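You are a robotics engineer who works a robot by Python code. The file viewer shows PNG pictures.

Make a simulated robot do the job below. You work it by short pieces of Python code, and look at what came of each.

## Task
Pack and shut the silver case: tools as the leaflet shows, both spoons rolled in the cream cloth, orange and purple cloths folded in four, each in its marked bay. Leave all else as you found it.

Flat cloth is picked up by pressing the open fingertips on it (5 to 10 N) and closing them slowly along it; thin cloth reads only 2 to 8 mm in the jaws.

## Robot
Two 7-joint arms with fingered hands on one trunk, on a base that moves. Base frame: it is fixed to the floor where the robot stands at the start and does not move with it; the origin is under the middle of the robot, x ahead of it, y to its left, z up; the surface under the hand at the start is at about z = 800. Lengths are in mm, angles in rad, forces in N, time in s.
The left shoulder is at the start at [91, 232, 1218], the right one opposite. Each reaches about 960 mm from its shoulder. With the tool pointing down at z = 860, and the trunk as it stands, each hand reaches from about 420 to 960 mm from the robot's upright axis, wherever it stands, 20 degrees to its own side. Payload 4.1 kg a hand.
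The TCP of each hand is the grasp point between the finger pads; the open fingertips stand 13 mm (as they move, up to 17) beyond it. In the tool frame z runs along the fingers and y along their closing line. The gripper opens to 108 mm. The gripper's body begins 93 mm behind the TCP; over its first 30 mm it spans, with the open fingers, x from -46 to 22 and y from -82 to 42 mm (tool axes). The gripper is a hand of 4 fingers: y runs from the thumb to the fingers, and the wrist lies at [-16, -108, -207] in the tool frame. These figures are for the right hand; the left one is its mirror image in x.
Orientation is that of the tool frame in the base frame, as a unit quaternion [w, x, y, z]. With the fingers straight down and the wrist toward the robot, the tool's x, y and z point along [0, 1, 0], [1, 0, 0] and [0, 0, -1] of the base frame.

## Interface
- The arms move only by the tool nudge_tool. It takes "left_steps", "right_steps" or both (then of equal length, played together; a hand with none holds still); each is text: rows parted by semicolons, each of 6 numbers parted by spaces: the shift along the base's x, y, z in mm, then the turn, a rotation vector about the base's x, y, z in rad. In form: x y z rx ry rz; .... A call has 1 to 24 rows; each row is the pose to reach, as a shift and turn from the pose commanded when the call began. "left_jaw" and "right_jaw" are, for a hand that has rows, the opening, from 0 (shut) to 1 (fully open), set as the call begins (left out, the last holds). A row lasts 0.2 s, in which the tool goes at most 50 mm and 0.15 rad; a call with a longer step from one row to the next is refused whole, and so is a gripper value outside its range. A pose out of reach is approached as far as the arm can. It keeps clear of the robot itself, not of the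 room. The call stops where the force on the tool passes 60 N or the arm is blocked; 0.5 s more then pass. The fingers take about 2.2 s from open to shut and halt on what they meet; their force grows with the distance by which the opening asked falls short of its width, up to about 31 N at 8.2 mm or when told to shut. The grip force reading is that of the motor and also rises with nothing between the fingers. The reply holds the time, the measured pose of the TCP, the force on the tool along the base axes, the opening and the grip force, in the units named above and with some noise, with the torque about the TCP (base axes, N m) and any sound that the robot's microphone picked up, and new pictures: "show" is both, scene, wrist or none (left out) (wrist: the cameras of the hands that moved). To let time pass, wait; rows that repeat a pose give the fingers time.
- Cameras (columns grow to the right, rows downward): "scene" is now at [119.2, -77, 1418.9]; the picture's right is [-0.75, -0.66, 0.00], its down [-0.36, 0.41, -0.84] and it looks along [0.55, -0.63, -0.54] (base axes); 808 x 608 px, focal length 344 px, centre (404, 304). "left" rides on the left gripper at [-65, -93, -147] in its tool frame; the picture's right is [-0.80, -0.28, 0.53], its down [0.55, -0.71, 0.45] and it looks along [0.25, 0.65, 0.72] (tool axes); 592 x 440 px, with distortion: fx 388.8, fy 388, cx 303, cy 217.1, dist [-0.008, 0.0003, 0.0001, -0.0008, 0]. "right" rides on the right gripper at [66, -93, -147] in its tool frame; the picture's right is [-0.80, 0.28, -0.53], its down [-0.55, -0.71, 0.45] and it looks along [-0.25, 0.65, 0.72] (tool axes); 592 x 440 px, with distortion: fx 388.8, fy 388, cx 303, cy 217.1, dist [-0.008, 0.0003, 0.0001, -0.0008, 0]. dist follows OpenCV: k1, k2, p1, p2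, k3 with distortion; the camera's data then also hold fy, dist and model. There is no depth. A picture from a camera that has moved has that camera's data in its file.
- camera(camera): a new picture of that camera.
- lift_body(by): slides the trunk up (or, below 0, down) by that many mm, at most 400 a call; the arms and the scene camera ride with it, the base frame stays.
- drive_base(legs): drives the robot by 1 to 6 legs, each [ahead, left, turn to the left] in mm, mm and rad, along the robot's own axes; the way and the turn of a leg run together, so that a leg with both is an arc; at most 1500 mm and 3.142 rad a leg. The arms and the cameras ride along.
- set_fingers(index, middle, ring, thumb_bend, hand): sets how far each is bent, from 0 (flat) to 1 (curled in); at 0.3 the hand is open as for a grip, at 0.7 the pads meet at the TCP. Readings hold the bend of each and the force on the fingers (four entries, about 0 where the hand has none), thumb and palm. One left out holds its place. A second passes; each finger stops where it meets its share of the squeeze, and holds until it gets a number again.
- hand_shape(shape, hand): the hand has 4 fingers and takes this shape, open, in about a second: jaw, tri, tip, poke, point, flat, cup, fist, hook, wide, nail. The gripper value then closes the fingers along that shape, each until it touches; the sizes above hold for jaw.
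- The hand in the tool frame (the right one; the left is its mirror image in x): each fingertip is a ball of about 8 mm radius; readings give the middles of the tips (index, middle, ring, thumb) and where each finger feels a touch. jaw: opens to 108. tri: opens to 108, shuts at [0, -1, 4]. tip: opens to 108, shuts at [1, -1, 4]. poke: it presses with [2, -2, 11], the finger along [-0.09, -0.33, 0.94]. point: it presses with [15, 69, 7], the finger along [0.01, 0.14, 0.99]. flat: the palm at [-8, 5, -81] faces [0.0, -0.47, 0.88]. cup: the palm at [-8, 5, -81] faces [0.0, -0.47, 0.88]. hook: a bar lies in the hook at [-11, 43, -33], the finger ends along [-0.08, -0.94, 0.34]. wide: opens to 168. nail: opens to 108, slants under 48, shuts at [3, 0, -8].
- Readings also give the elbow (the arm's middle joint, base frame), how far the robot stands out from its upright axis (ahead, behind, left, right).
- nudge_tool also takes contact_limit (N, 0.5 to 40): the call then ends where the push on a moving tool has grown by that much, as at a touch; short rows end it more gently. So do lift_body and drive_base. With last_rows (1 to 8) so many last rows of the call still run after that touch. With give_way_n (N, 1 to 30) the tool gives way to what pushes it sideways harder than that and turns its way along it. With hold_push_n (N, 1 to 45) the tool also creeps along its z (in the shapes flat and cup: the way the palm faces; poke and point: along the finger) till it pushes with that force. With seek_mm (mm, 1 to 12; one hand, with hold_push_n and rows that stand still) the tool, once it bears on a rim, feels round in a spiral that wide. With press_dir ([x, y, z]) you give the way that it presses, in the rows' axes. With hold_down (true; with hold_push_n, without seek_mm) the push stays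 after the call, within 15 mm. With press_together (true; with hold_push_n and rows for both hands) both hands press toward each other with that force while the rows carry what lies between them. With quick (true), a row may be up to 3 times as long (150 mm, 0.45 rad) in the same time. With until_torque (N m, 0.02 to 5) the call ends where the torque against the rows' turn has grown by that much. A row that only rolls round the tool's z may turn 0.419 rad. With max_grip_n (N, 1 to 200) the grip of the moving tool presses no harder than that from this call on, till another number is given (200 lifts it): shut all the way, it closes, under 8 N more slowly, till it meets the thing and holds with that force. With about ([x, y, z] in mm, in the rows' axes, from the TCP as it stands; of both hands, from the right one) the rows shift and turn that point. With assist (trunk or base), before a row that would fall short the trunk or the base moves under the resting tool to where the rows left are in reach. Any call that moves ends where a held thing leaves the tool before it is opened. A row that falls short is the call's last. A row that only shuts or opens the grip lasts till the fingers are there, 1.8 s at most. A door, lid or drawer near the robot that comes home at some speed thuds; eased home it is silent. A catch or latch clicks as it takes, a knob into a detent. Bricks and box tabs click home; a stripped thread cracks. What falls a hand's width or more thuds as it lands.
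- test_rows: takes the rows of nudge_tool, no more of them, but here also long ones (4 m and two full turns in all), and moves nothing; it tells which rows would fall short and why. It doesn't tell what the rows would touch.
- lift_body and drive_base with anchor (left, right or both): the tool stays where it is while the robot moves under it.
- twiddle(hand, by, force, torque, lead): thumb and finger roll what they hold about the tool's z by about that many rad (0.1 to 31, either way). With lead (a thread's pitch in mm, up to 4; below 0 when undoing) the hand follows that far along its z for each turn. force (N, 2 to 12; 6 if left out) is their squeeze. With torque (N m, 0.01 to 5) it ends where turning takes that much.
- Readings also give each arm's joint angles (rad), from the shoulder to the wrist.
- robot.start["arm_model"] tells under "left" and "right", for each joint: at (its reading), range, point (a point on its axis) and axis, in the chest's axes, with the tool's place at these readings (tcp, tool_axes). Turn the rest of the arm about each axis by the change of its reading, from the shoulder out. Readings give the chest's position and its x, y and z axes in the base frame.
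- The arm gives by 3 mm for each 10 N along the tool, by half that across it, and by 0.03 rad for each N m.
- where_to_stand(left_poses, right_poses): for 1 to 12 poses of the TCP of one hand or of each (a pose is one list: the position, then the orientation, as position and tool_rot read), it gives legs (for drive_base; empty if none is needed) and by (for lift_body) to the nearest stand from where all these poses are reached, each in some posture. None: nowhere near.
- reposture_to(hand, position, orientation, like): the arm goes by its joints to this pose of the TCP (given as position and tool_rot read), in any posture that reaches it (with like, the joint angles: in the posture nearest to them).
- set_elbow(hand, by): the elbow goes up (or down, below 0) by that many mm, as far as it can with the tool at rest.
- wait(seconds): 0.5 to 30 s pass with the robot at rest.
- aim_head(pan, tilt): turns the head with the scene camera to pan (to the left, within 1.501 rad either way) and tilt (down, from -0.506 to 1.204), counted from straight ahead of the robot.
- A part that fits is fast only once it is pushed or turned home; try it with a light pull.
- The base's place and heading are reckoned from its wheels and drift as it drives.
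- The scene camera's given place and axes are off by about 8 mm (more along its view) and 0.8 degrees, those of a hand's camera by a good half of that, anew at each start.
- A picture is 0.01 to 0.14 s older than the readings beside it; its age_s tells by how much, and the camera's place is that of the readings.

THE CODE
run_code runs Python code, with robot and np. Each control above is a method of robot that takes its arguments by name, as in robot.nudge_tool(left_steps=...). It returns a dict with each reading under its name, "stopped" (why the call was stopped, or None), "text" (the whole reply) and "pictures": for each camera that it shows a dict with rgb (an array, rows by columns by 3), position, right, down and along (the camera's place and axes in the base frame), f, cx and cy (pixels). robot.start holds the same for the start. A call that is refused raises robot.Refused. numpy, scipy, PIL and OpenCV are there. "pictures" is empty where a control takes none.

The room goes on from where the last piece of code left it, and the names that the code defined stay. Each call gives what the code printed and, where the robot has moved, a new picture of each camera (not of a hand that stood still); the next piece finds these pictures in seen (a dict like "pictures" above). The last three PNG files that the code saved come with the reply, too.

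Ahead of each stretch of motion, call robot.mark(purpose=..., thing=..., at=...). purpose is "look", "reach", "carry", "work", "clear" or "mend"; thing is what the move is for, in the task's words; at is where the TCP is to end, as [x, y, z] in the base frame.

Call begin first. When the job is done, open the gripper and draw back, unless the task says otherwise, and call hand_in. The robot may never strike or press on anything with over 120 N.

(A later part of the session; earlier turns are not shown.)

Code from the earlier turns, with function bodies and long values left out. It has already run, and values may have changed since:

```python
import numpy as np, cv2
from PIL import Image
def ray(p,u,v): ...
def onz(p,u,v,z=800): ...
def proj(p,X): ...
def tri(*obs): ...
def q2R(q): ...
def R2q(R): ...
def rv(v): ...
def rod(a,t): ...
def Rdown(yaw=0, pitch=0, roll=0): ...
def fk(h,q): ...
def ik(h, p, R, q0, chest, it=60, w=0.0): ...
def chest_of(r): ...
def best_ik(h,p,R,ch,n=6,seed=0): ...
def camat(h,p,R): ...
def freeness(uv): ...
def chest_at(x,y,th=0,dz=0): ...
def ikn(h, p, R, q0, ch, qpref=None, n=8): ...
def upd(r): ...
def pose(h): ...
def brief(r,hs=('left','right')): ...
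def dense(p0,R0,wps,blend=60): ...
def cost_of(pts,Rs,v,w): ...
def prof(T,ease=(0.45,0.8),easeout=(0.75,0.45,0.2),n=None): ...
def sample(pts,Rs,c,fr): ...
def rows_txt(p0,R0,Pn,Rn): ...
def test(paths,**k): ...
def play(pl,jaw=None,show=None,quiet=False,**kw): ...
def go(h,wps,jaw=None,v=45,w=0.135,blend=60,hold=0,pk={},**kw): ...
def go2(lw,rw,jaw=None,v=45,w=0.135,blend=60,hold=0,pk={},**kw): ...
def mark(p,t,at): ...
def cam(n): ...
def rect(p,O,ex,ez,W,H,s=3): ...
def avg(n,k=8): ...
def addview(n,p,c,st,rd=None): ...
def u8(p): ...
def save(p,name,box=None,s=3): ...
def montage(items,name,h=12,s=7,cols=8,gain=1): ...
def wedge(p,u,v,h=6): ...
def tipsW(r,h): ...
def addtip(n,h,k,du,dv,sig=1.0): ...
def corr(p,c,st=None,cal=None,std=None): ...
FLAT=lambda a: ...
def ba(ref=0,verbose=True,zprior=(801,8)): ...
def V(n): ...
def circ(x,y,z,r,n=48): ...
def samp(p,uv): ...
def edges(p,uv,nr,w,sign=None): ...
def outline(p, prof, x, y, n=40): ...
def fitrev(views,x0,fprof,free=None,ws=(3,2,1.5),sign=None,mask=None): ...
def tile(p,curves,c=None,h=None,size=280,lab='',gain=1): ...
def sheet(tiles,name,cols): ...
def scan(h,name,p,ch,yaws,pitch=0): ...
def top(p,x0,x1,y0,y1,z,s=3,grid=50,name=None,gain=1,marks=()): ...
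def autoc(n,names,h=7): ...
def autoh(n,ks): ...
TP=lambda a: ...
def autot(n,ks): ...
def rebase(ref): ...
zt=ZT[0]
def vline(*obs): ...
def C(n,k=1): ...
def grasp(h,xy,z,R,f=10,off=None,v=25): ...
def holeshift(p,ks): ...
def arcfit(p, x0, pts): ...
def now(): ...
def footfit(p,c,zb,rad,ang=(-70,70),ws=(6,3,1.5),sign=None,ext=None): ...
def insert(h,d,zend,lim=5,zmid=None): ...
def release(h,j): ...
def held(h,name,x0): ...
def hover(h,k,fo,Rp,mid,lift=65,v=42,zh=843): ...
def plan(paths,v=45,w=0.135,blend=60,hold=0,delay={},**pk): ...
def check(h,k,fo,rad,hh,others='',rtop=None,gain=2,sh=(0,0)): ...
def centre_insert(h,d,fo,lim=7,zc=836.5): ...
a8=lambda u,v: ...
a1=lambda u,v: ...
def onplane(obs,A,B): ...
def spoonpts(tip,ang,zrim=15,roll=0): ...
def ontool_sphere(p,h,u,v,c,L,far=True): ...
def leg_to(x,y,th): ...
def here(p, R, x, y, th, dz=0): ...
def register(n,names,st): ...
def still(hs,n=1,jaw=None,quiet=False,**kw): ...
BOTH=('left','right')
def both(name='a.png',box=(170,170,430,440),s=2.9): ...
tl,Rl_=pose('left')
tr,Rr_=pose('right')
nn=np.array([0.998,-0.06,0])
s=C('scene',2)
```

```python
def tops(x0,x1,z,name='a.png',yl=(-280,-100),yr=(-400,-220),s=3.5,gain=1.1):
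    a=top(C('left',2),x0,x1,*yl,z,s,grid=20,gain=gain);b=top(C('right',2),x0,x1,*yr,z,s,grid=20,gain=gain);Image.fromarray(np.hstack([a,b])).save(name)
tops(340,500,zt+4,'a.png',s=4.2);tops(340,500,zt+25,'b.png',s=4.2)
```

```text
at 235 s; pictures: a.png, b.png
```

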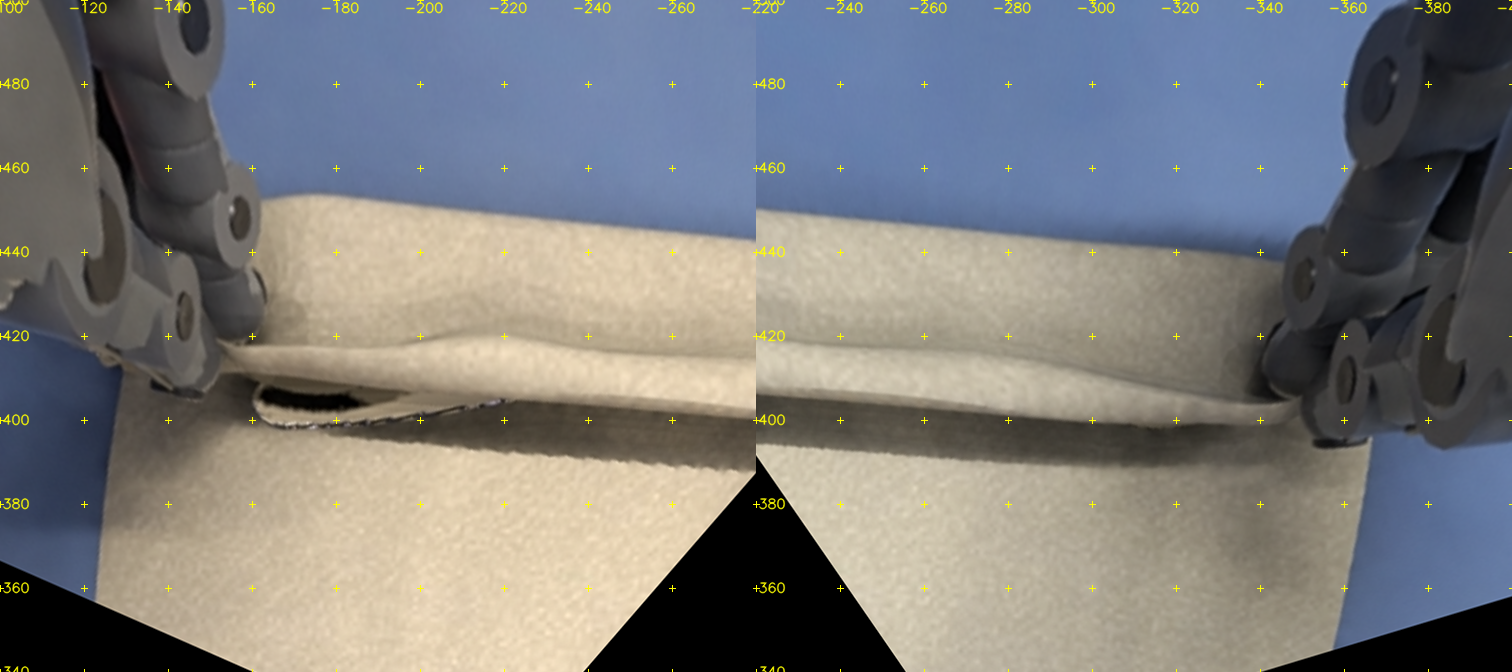

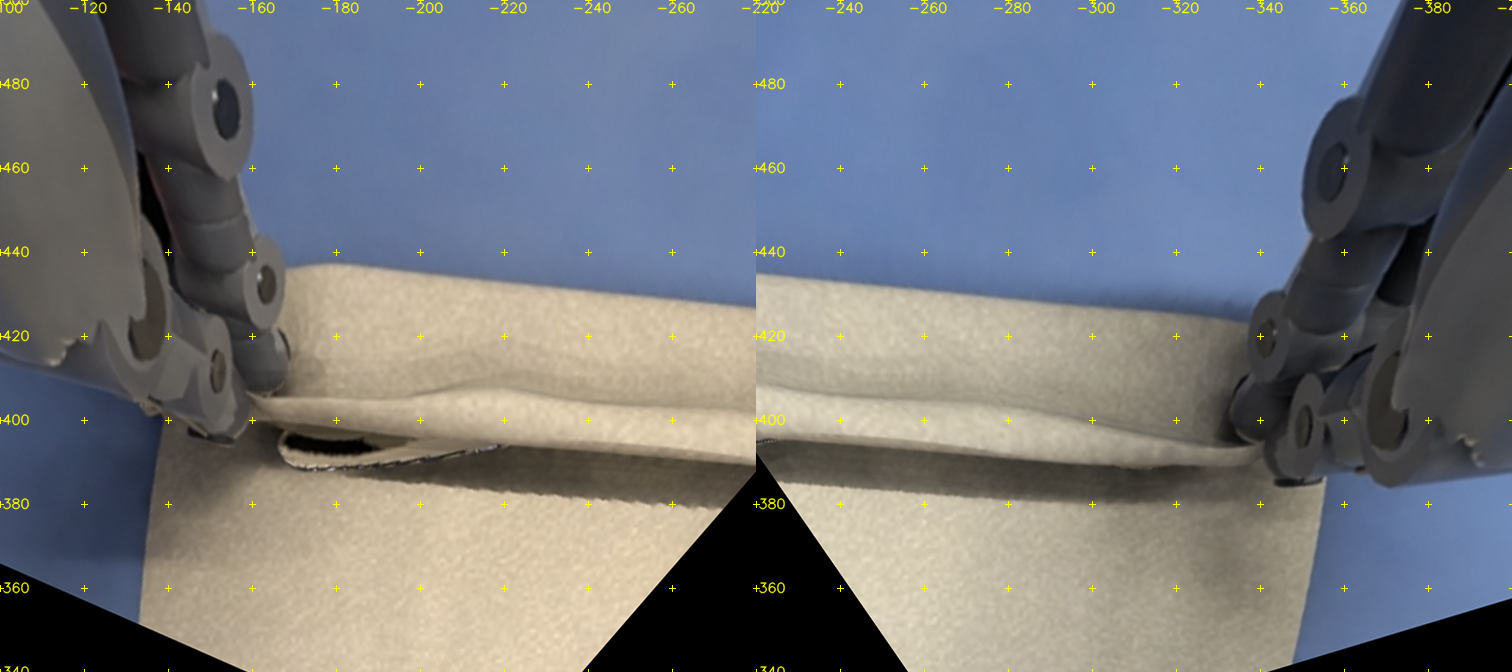

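```python
r=go2([((397,-150,825),Rl_)],[((384,-347,825),Rr_)],v=10,quiet=True)
mark("clear","cream cloth",(370,-346,826))
r=go2([((383,-149,826),Rl_)],[((370,-346,826),Rr_)],jaw=(0.3,0.3),v=5)
tops(320,500,zt+8,'a.png',s=4.2)
```

```text
t 240.1 stopped None {}
  left [382.9, -148.9, 825.1] [-0.001, 0.724, 0.69, -0.003] F [0.1, -0.4, 0.1] gap 34.7 grip 0.0 ff [0.1, 0.1, 0.1, 0.0, 0.1, 0.0] 
     q [0.56, 1.15, -1.405, 2.058, 0.054, -0.979, 1.637] elb [118.2, 137.3, 1173.8]
  right [370.3, -346.5, 824.5] [-0.002, 0.731, 0.683, -0.002] F [-1.0, -1.0, 1.1] gap 32.5 grip 0.1 ff [0.0, 0.0, 0.0, 0.1, 0.0, 0.0] 
     q [1.11, 0.265, -1.798, 1.749, 0.372, -1.433, 2.051] elb [260.3, -681.8, 1142.1]
  >> left joints allow a turn about the tool's z of: [6.109, -0.873]
  >> right joints allow a turn about the tool's z of: [1.047, -4.712]
at 240 s; pictures: scene, right, left, a.png
```

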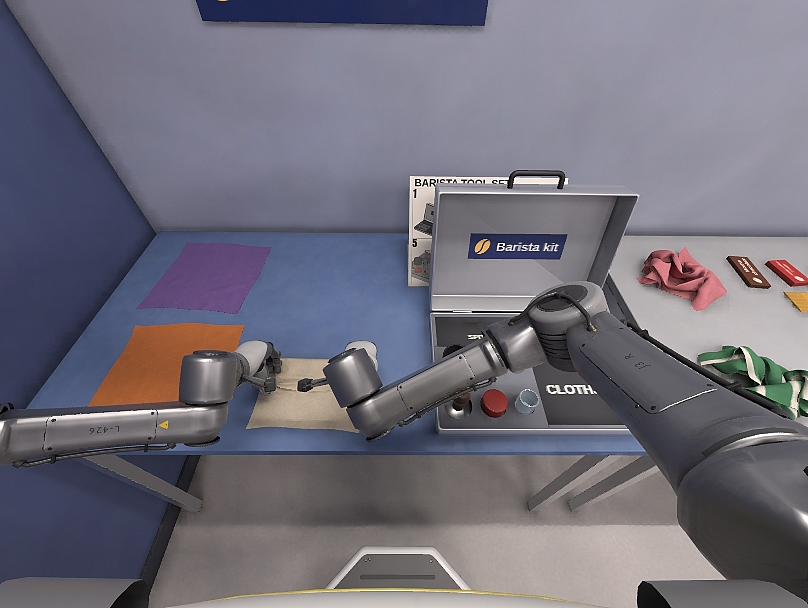

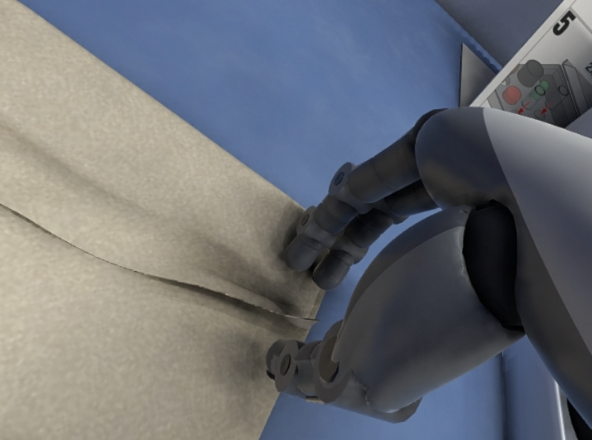

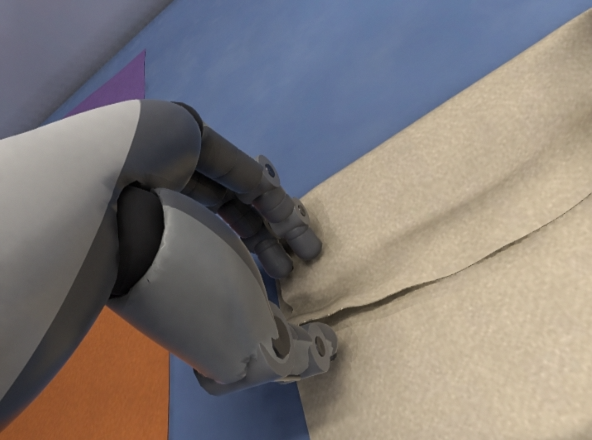

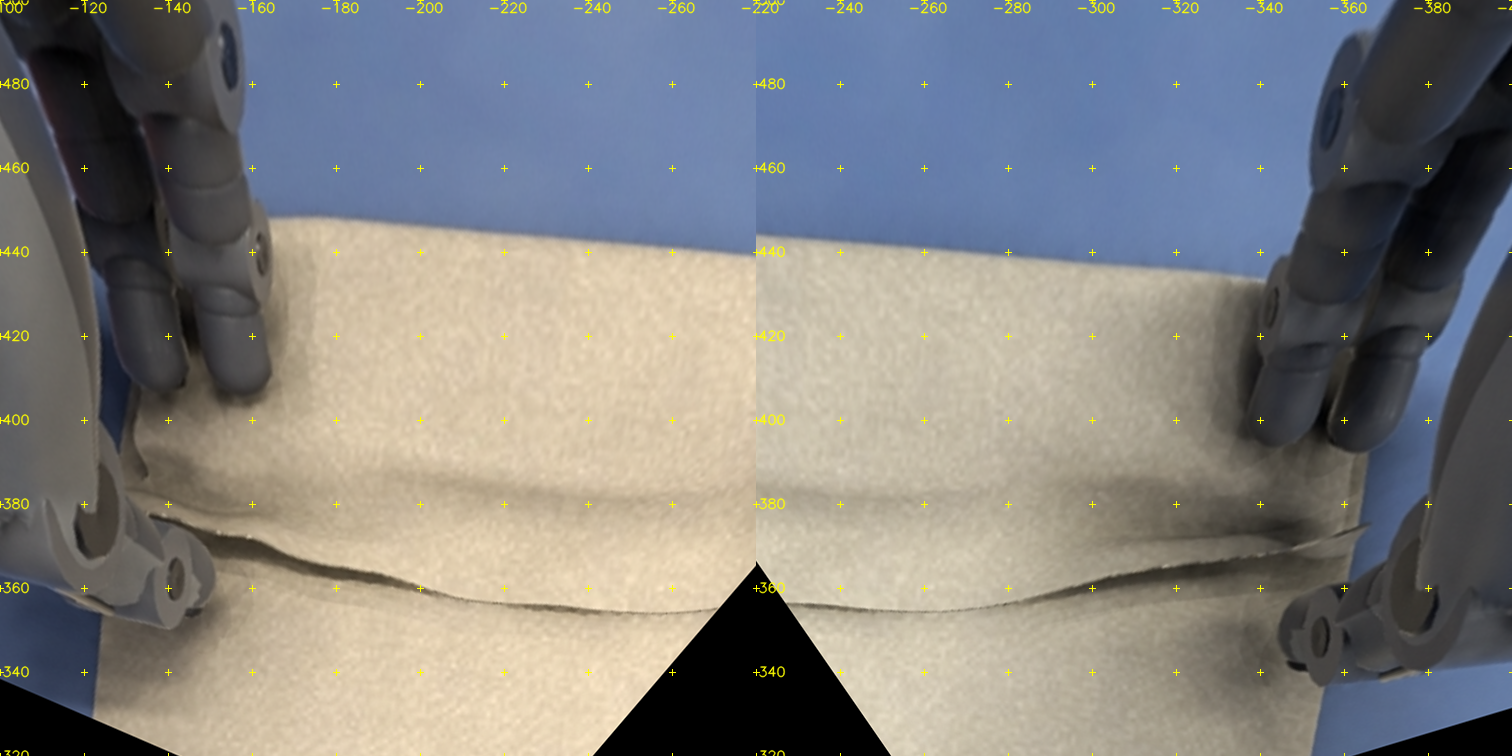

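```python
mark("mend","cream cloth's inner flap",(364,-346,817))
r=go2([((374,-148,816.5),Rl_)],[((365,-346,816.5),Rr_)],v=8,quiet=True)
r=still(BOTH,1,jaw=0);both()
```

```text
t 243.2 stopped None {}
  left [373.6, -147.2, 817.7] [0.0, 0.727, 0.687, -0.004] F [-0.2, -0.8, -0.3] gap 0.4 grip 31.4 ff [0.1, 0.0, 0.0, 0.0, 0.0, 0.0] 
     q [0.536, 1.147, -1.405, 2.054, 0.024, -0.967, 1.642] elb [116.6, 143.3, 1168.9]
  right [364.0, -343.9, 816.8] [-0.001, 0.731, 0.683, -0.003] F [-0.6, -0.4, -0.7] gap 0.1 grip 17.2 ff [0.0, 0.1, 0.0, 0.0, 0.0, 0.1] 
     q [1.094, 0.257, -1.806, 1.74, 0.358, -1.436, 2.058] elb [256.2, -677.2, 1136.7]
  >> left joints allow a turn about the tool's z of: [5.934, -0.873]
  >> right joints allow a turn about the tool's z of: [1.047, -4.712]
   tips [[-9.7, -0.4, 4.1], [9.8, 3.1, 4.9], [27.3, -7.8, -59.8], [-1.4, -9.1, 4.7]]
   tips [[9.8, 3.2, 5.9], [-8.5, 2.6, 6.0], [-26.9, -8.1, -59.8], [0.9, -7.9, 5.1]]
at 243 s; pictures: scene, right, left, a.png
```

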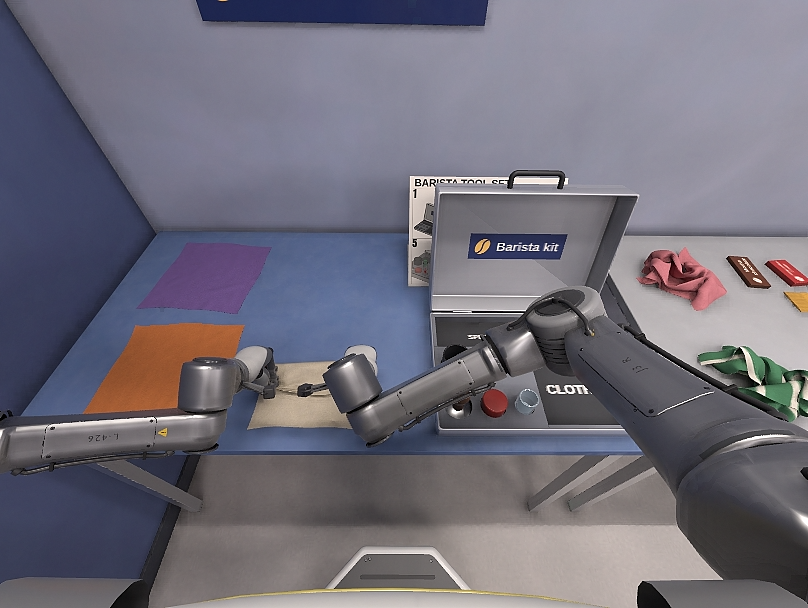

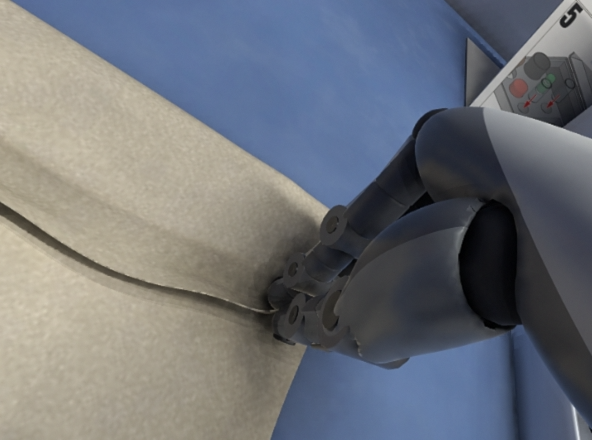

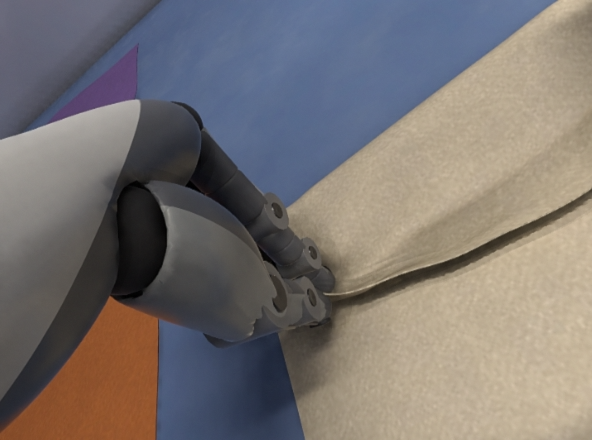

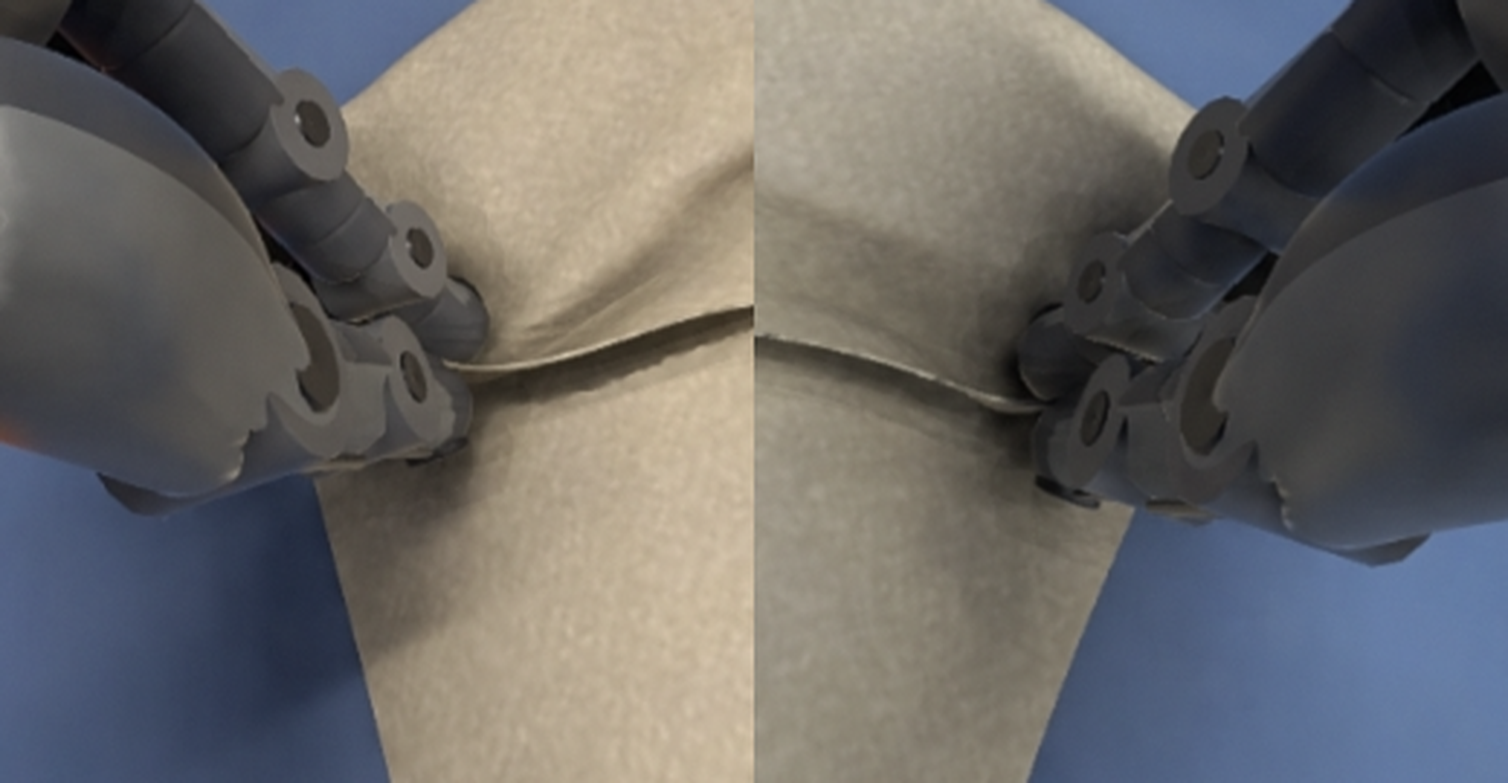

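```python
r=go2([((382,-148,836),Rl_,10),((410,-150,838),Rl_)],[((372,-346,836),Rr_,10),((398,-348,838),Rr_)],v=12)
tops(320,500,zt+6,'a.png',s=4.2)
```

```text
t 247.2 stopped None {}
  left [410.8, -151.5, 839.0] [0.003, 0.727, 0.686, -0.002] F [0.4, -0.3, 0.7] gap 0.4 grip 31.2 ff [0.0, 0.0, 0.1, 0.1, 0.0, 0.0] 
     q [0.62, 1.143, -1.403, 2.026, 0.119, -0.953, 1.606] elb [132.7, 132.8, 1180.5]
  right [399.5, -349.4, 840.2] [-0.001, 0.731, 0.683, -0.003] F [-0.4, 0.0, 0.1] gap 0.1 grip 30.8 ff [0.0, 0.1, 0.1, 0.0, 0.1, 0.0] 
     q [1.145, 0.283, -1.772, 1.719, 0.414, -1.391, 2.011] elb [268.3, -680.1, 1157.2]
  >> left joints allow a turn about the tool's z of: [6.109, -0.873]
  >> right joints allow a turn about the tool's z of: [1.047, -3.142]
at 247 s; pictures: scene, right, left, a.png
```

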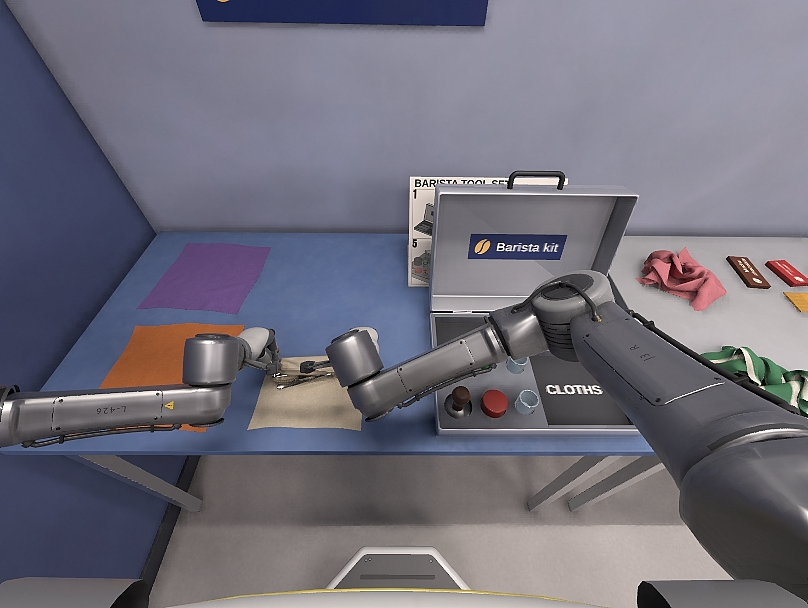

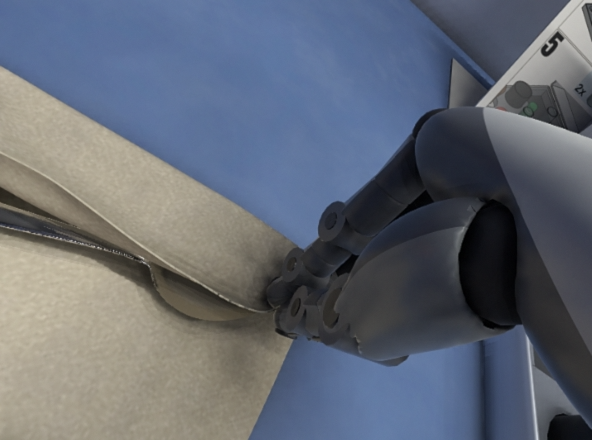

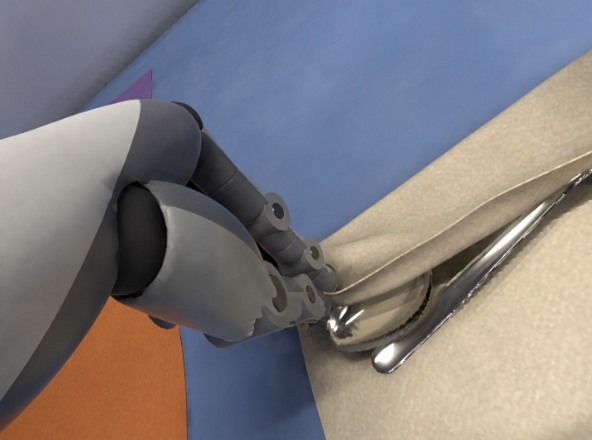

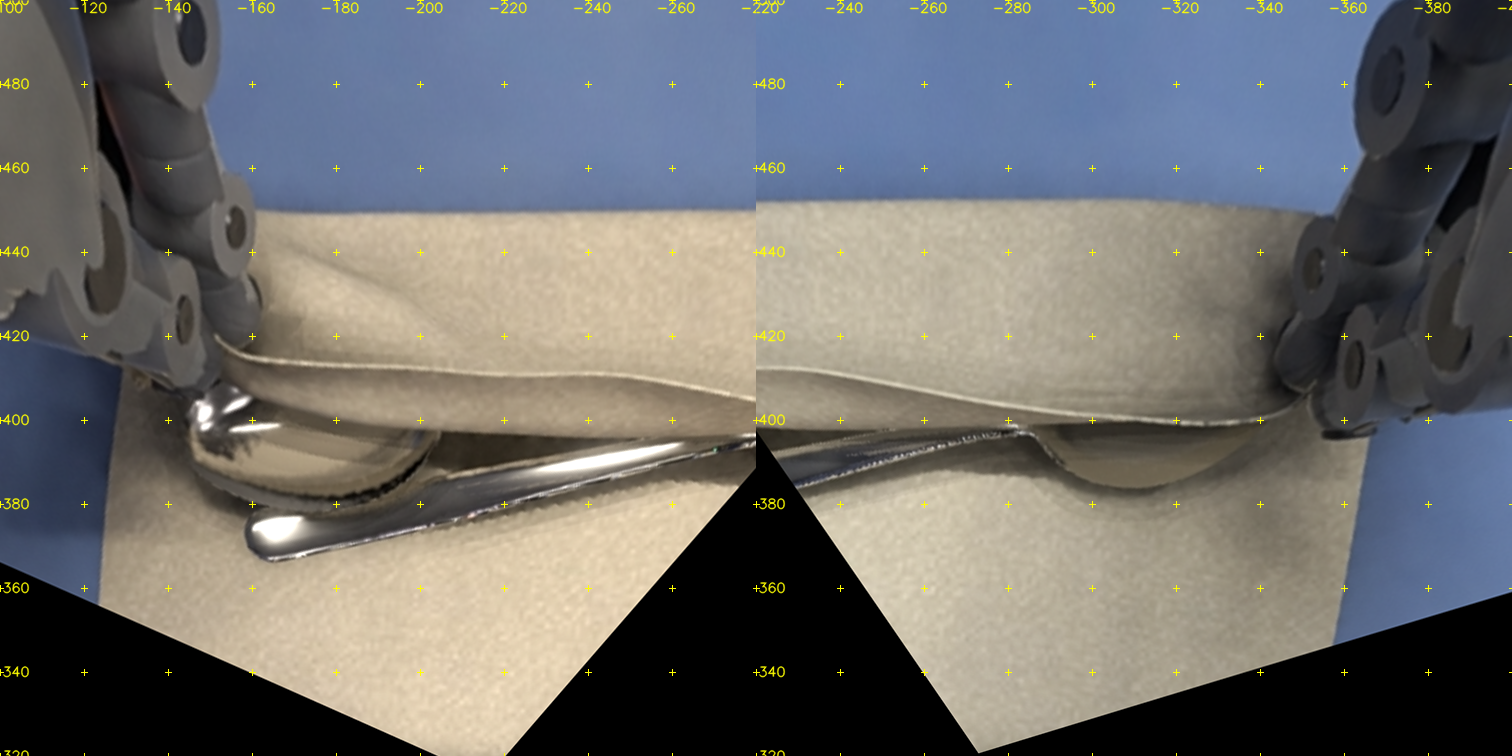

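```python
mark("mend","spoons in the cream cloth",(392,-342,816))
r=go2([((362,-156,838),Rl_,12),((355,-158,815.8),Rl_)],[((372,-343,838),Rr_,12),((367,-340,815.8),Rr_)],v=16,quiet=True)
print(pose('left')[0],pose('right')[0]);tops(320,500,zt+6,'b.png',s=4.2)
r=go2([((380,-159,815.8),Rl_)],[((376,-341,815.8),Rr_)],v=7)
tops(320,500,zt+6,'a.png',s=4.2)
```

```text
[ 355.7 -155.4  814.9] [ 366.2 -339.4  814.8]
t 250.8 stopped None {}
  left [378.3, -159.5, 815.3] [-0.002, 0.727, 0.687, -0.001] F [0.5, 0.1, 0.5] gap 0.4 grip 30.7 ff [0.0, 0.0, 0.0, 0.0, 0.0, 0.0] 
     q [0.555, 1.115, -1.417, 2.044, 0.031, -0.993, 1.644] elb [118.6, 130.7, 1161.4]
  right [375.7, -342.0, 815.8] [0.0, 0.73, 0.684, -0.002] F [-0.5, -0.3, -0.9] gap 0.1 grip 31.1 ff [0.1, 0.1, 0.1, 0.0, 0.0, 0.0] 
     q [1.103, 0.246, -1.808, 1.7, 0.365, -1.41, 2.049] elb [257.9, -671.3, 1137.3]
  >> left joints allow a turn about the tool's z of: [6.109, -0.698]
  >> right joints allow a turn about the tool's z of: [0.698, -3.316]
at 251 s; pictures: scene, right, left, b.png, a.png
```

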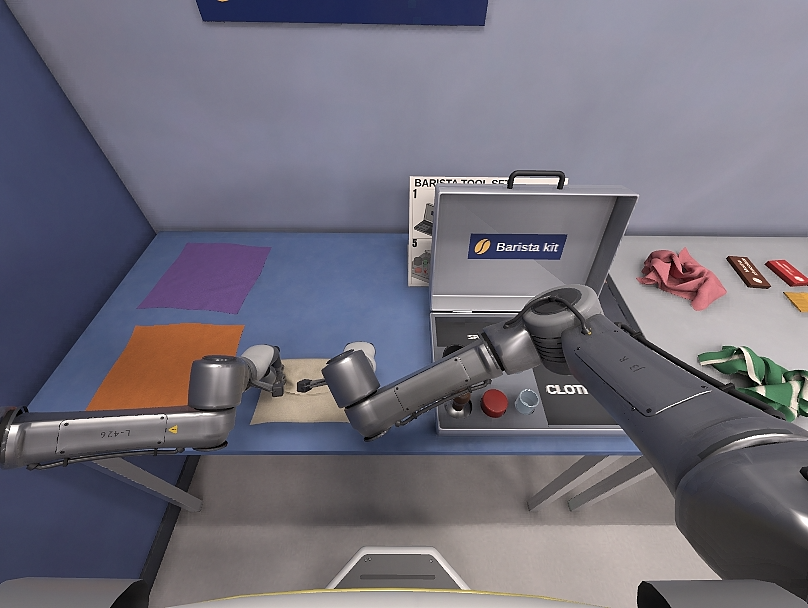

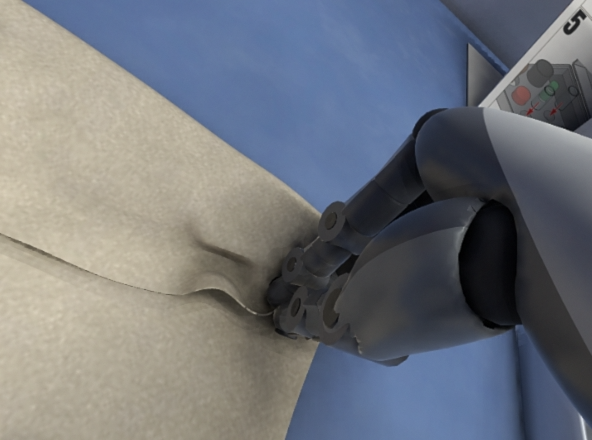

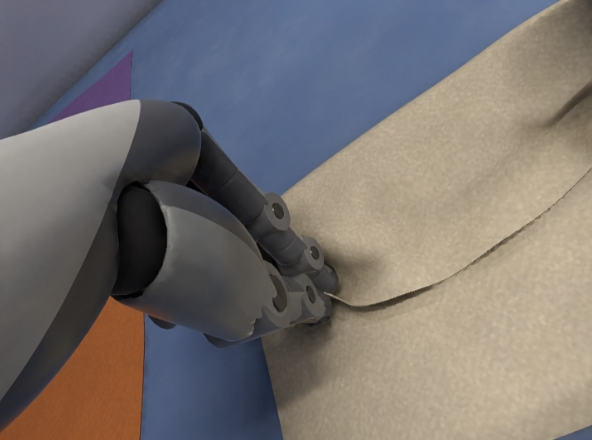

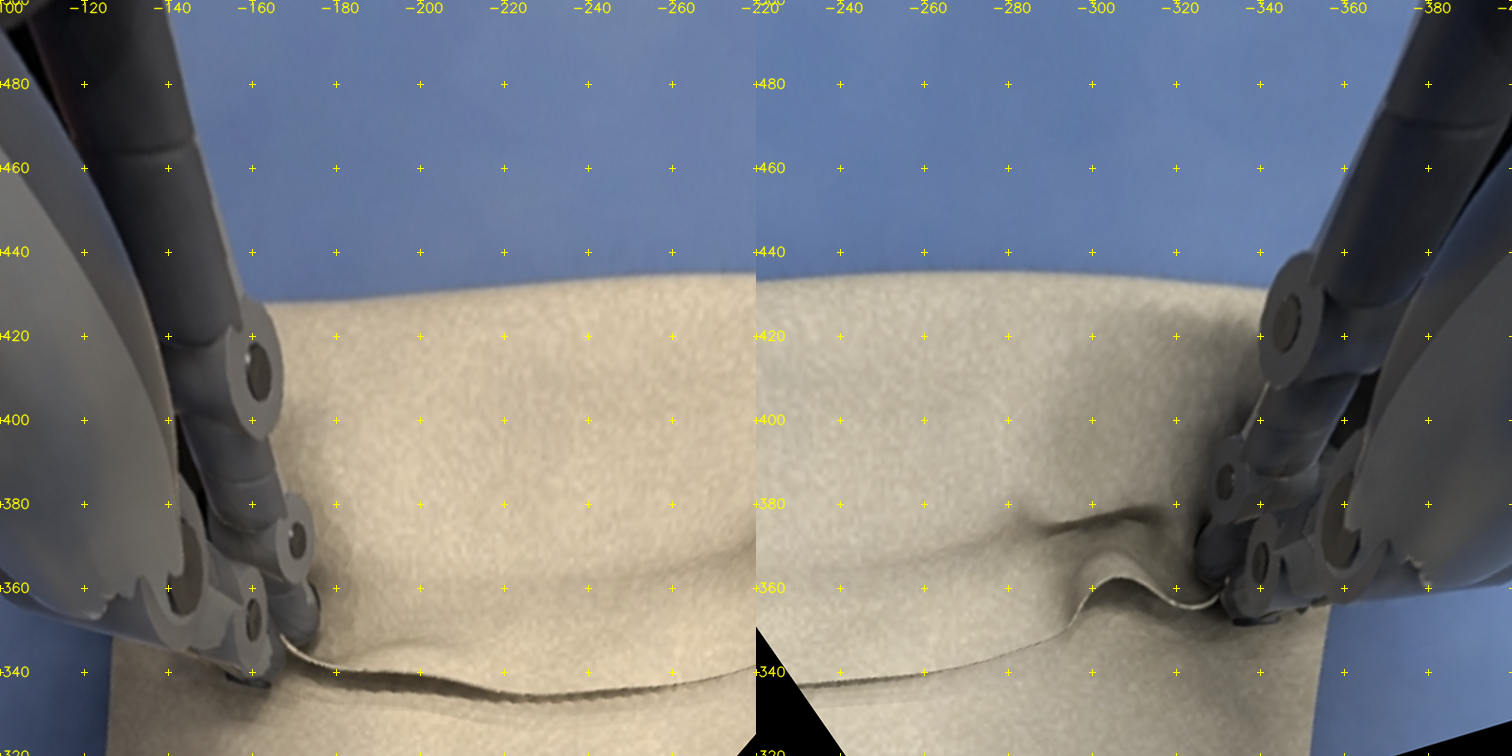

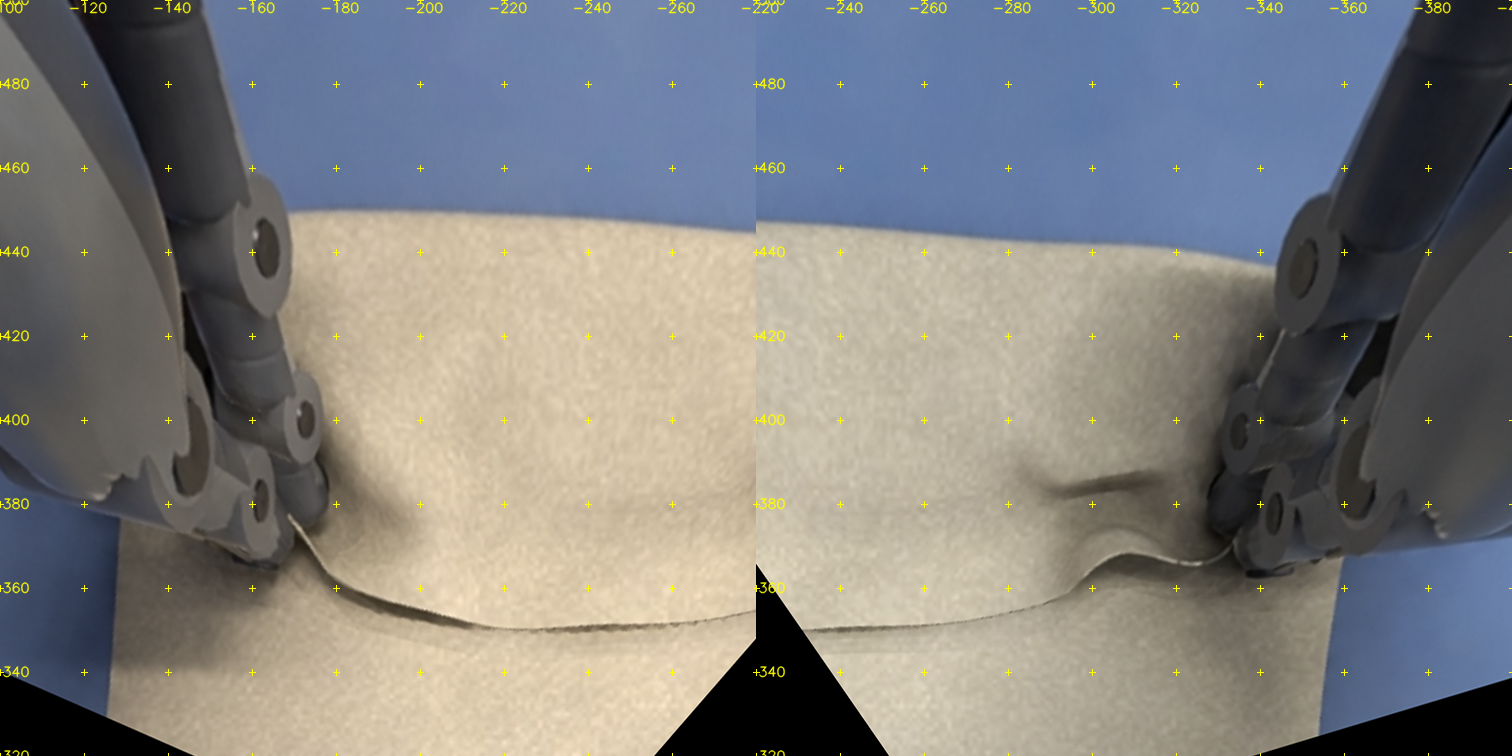

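```python
s=C('scene',3);top(s,230,480,-400,-80,zt+2,4,grid=20,name='a.png')
```

```text
at 251 s; pictures: a.png
```

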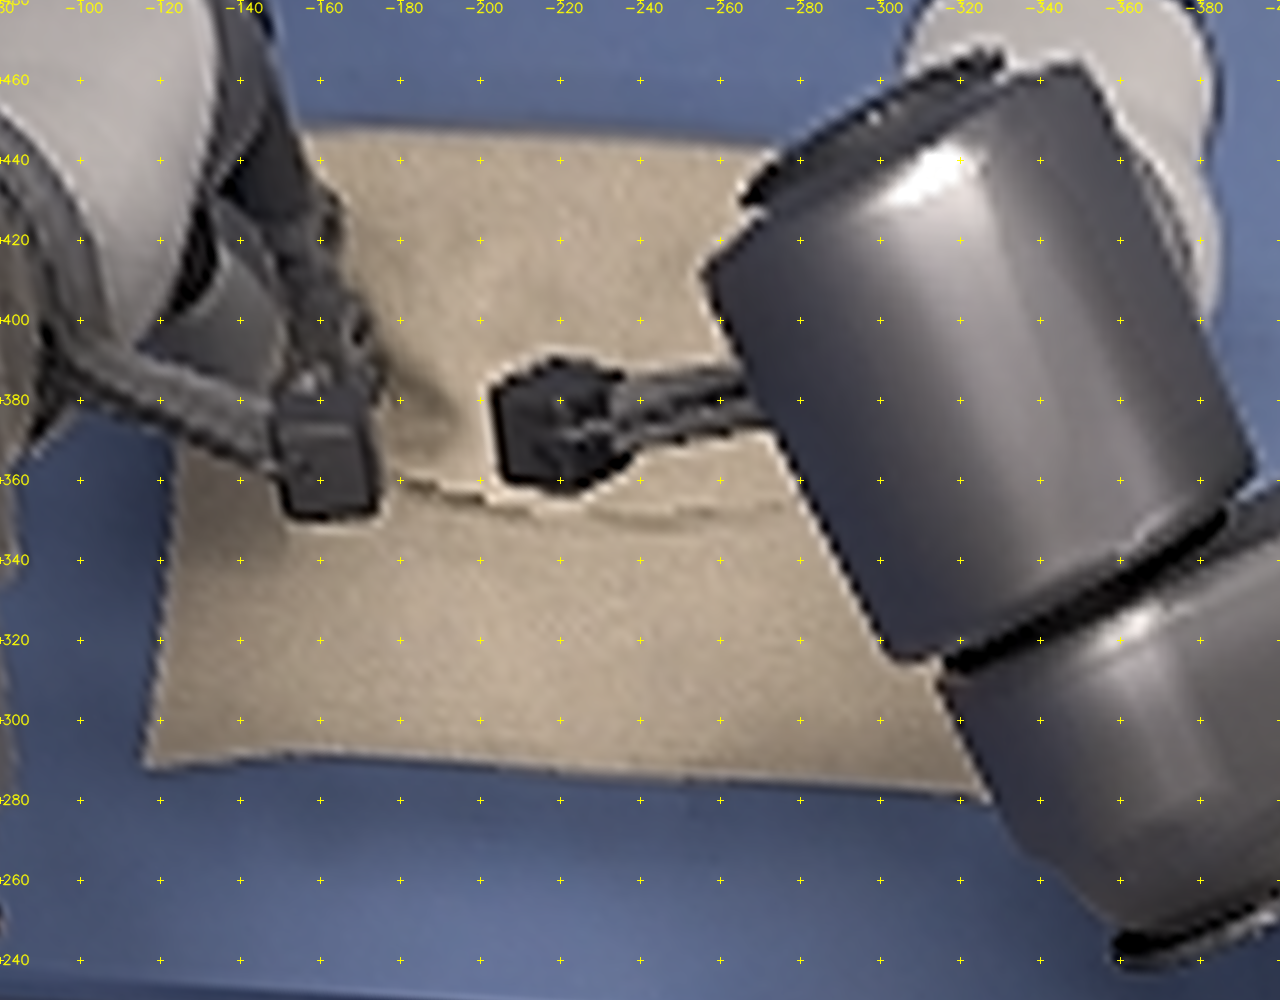

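```python
mark("mend","spoons in the cream cloth",(322,-341,828))
r=go2([((368,-152,829),Rl_,8),((325,-144,829),Rl_)],[((366,-343,829),Rr_,8),((320,-341,829),Rr_)],v=14)
tops(270,470,zt+12,'a.png',s=4.2)
```

```text
t 252.9 stopped None {}
  left [324.6, -144.9, 829.7] [0.002, 0.727, 0.687, -0.005] F [0.0, -0.1, 0.6] gap 0.4 grip 30.6 ff [0.0, 0.0, 0.0, 0.1, 0.1, 0.0] 
     q [0.466, 1.208, -1.426, 2.178, -0.073, -1.019, 1.7] elb [89.6, 156.0, 1180.0]
  right [320.8, -341.1, 827.7] [-0.003, 0.731, 0.683, -0.005] F [-0.9, 0.6, 0.3] gap 0.1 grip 31.3 ff [0.0, 0.0, 0.1, 0.0, 0.1, 0.0] 
     q [1.075, 0.248, -1.826, 1.854, 0.337, -1.55, 2.11] elb [248.8, -673.6, 1129.4]
  >> left joints allow a turn about the tool's z of: [5.934, -0.873]
  >> right joints allow a turn about the tool's z of: [1.222, -4.363]
at 253 s; pictures: scene, right, left, a.png
```

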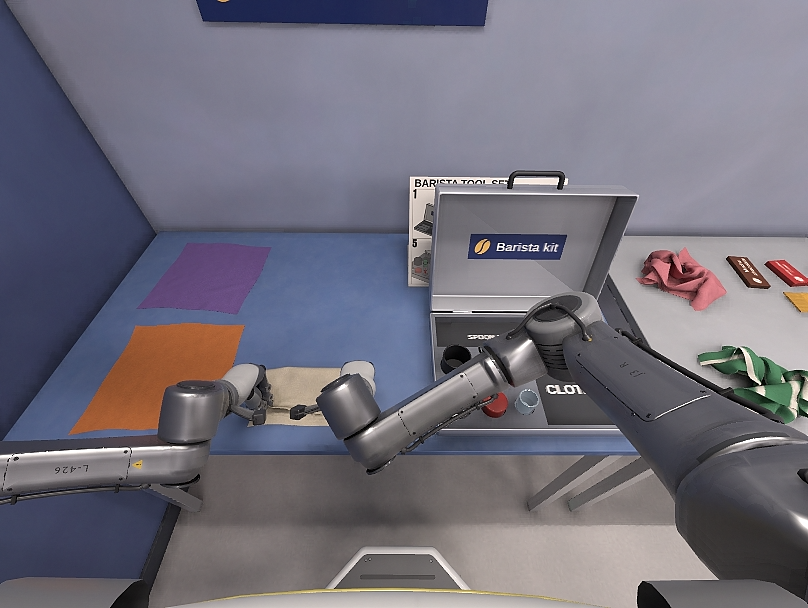

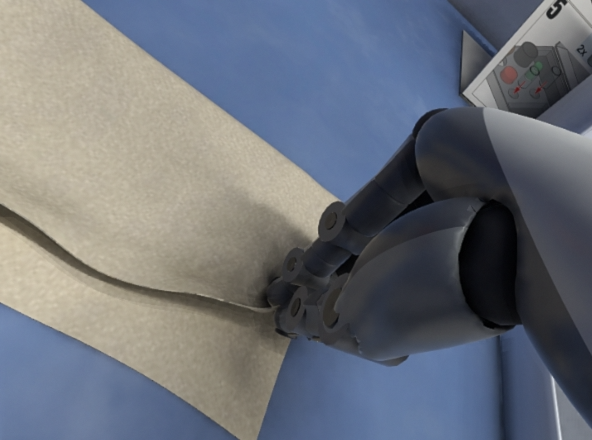

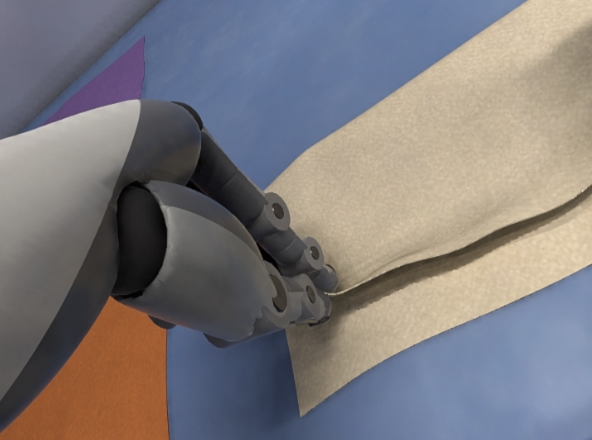

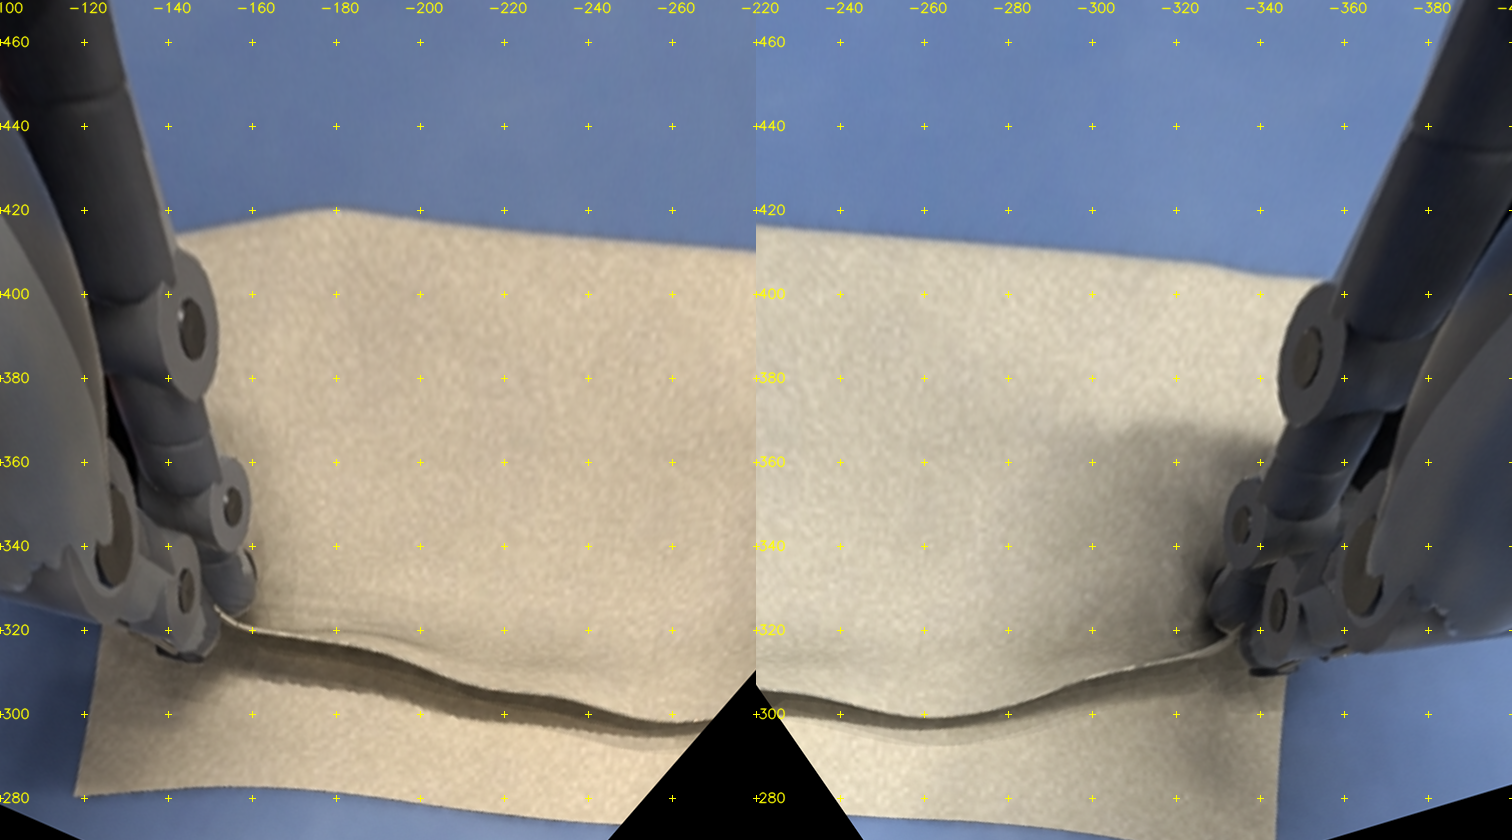

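```python
r=go2([((304,-143,834),Rl_)],[((299,-340,834),Rr_)],v=12,quiet=True)
tops(260,460,zt+12,'b.png',s=4.2)
mark("mend","cream cloth",(520,-352,822))
lw=[((335,-146,880),Rl_,30),((415,-151,910),Rl_,50),((490,-155,875),Rl_,30),((531,-157,822),Rl_)]
rw=[((326,-342,880),Rr_,30),((403,-347,910),Rr_,50),((476,-351,875),Rr_,30),((516,-353,822),Rr_)]
r=go2(lw,rw,v=26)
s=C('scene',3);top(s,230,560,-400,-80,zt+4,4,grid=20,name='a.png')
```

```text
t 257.5 stopped None {}
  left [529.1, -157.0, 819.6] [-0.001, 0.727, 0.686, 0.001] F [-0.2, -0.4, 0.3] gap 0.4 grip 30.9 ff [0.0, 0.0, 0.0, 0.1, 0.0, 0.0] 
     q [0.771, 0.969, -1.389, 1.656, 0.337, -0.806, 1.431] elb [195.2, 80.2, 1166.3]
  right [515.2, -352.7, 821.3] [0.0, 0.73, 0.683, -0.003] F [0.4, -0.9, 0.2] gap 0.1 grip 30.9 ff [0.0, 0.0, 0.1, 0.0, 0.0, 0.0] 
     q [1.168, 0.206, -1.716, 1.306, 0.51, -1.115, 1.796] elb [267.6, -648.3, 1159.5]
  >> left joints allow a turn about the tool's z of: [2.094, -0.698]
  >> right joints allow a turn about the tool's z of: [0.873, -1.745]
at 258 s; pictures: scene, right, left, b.png, a.png
```

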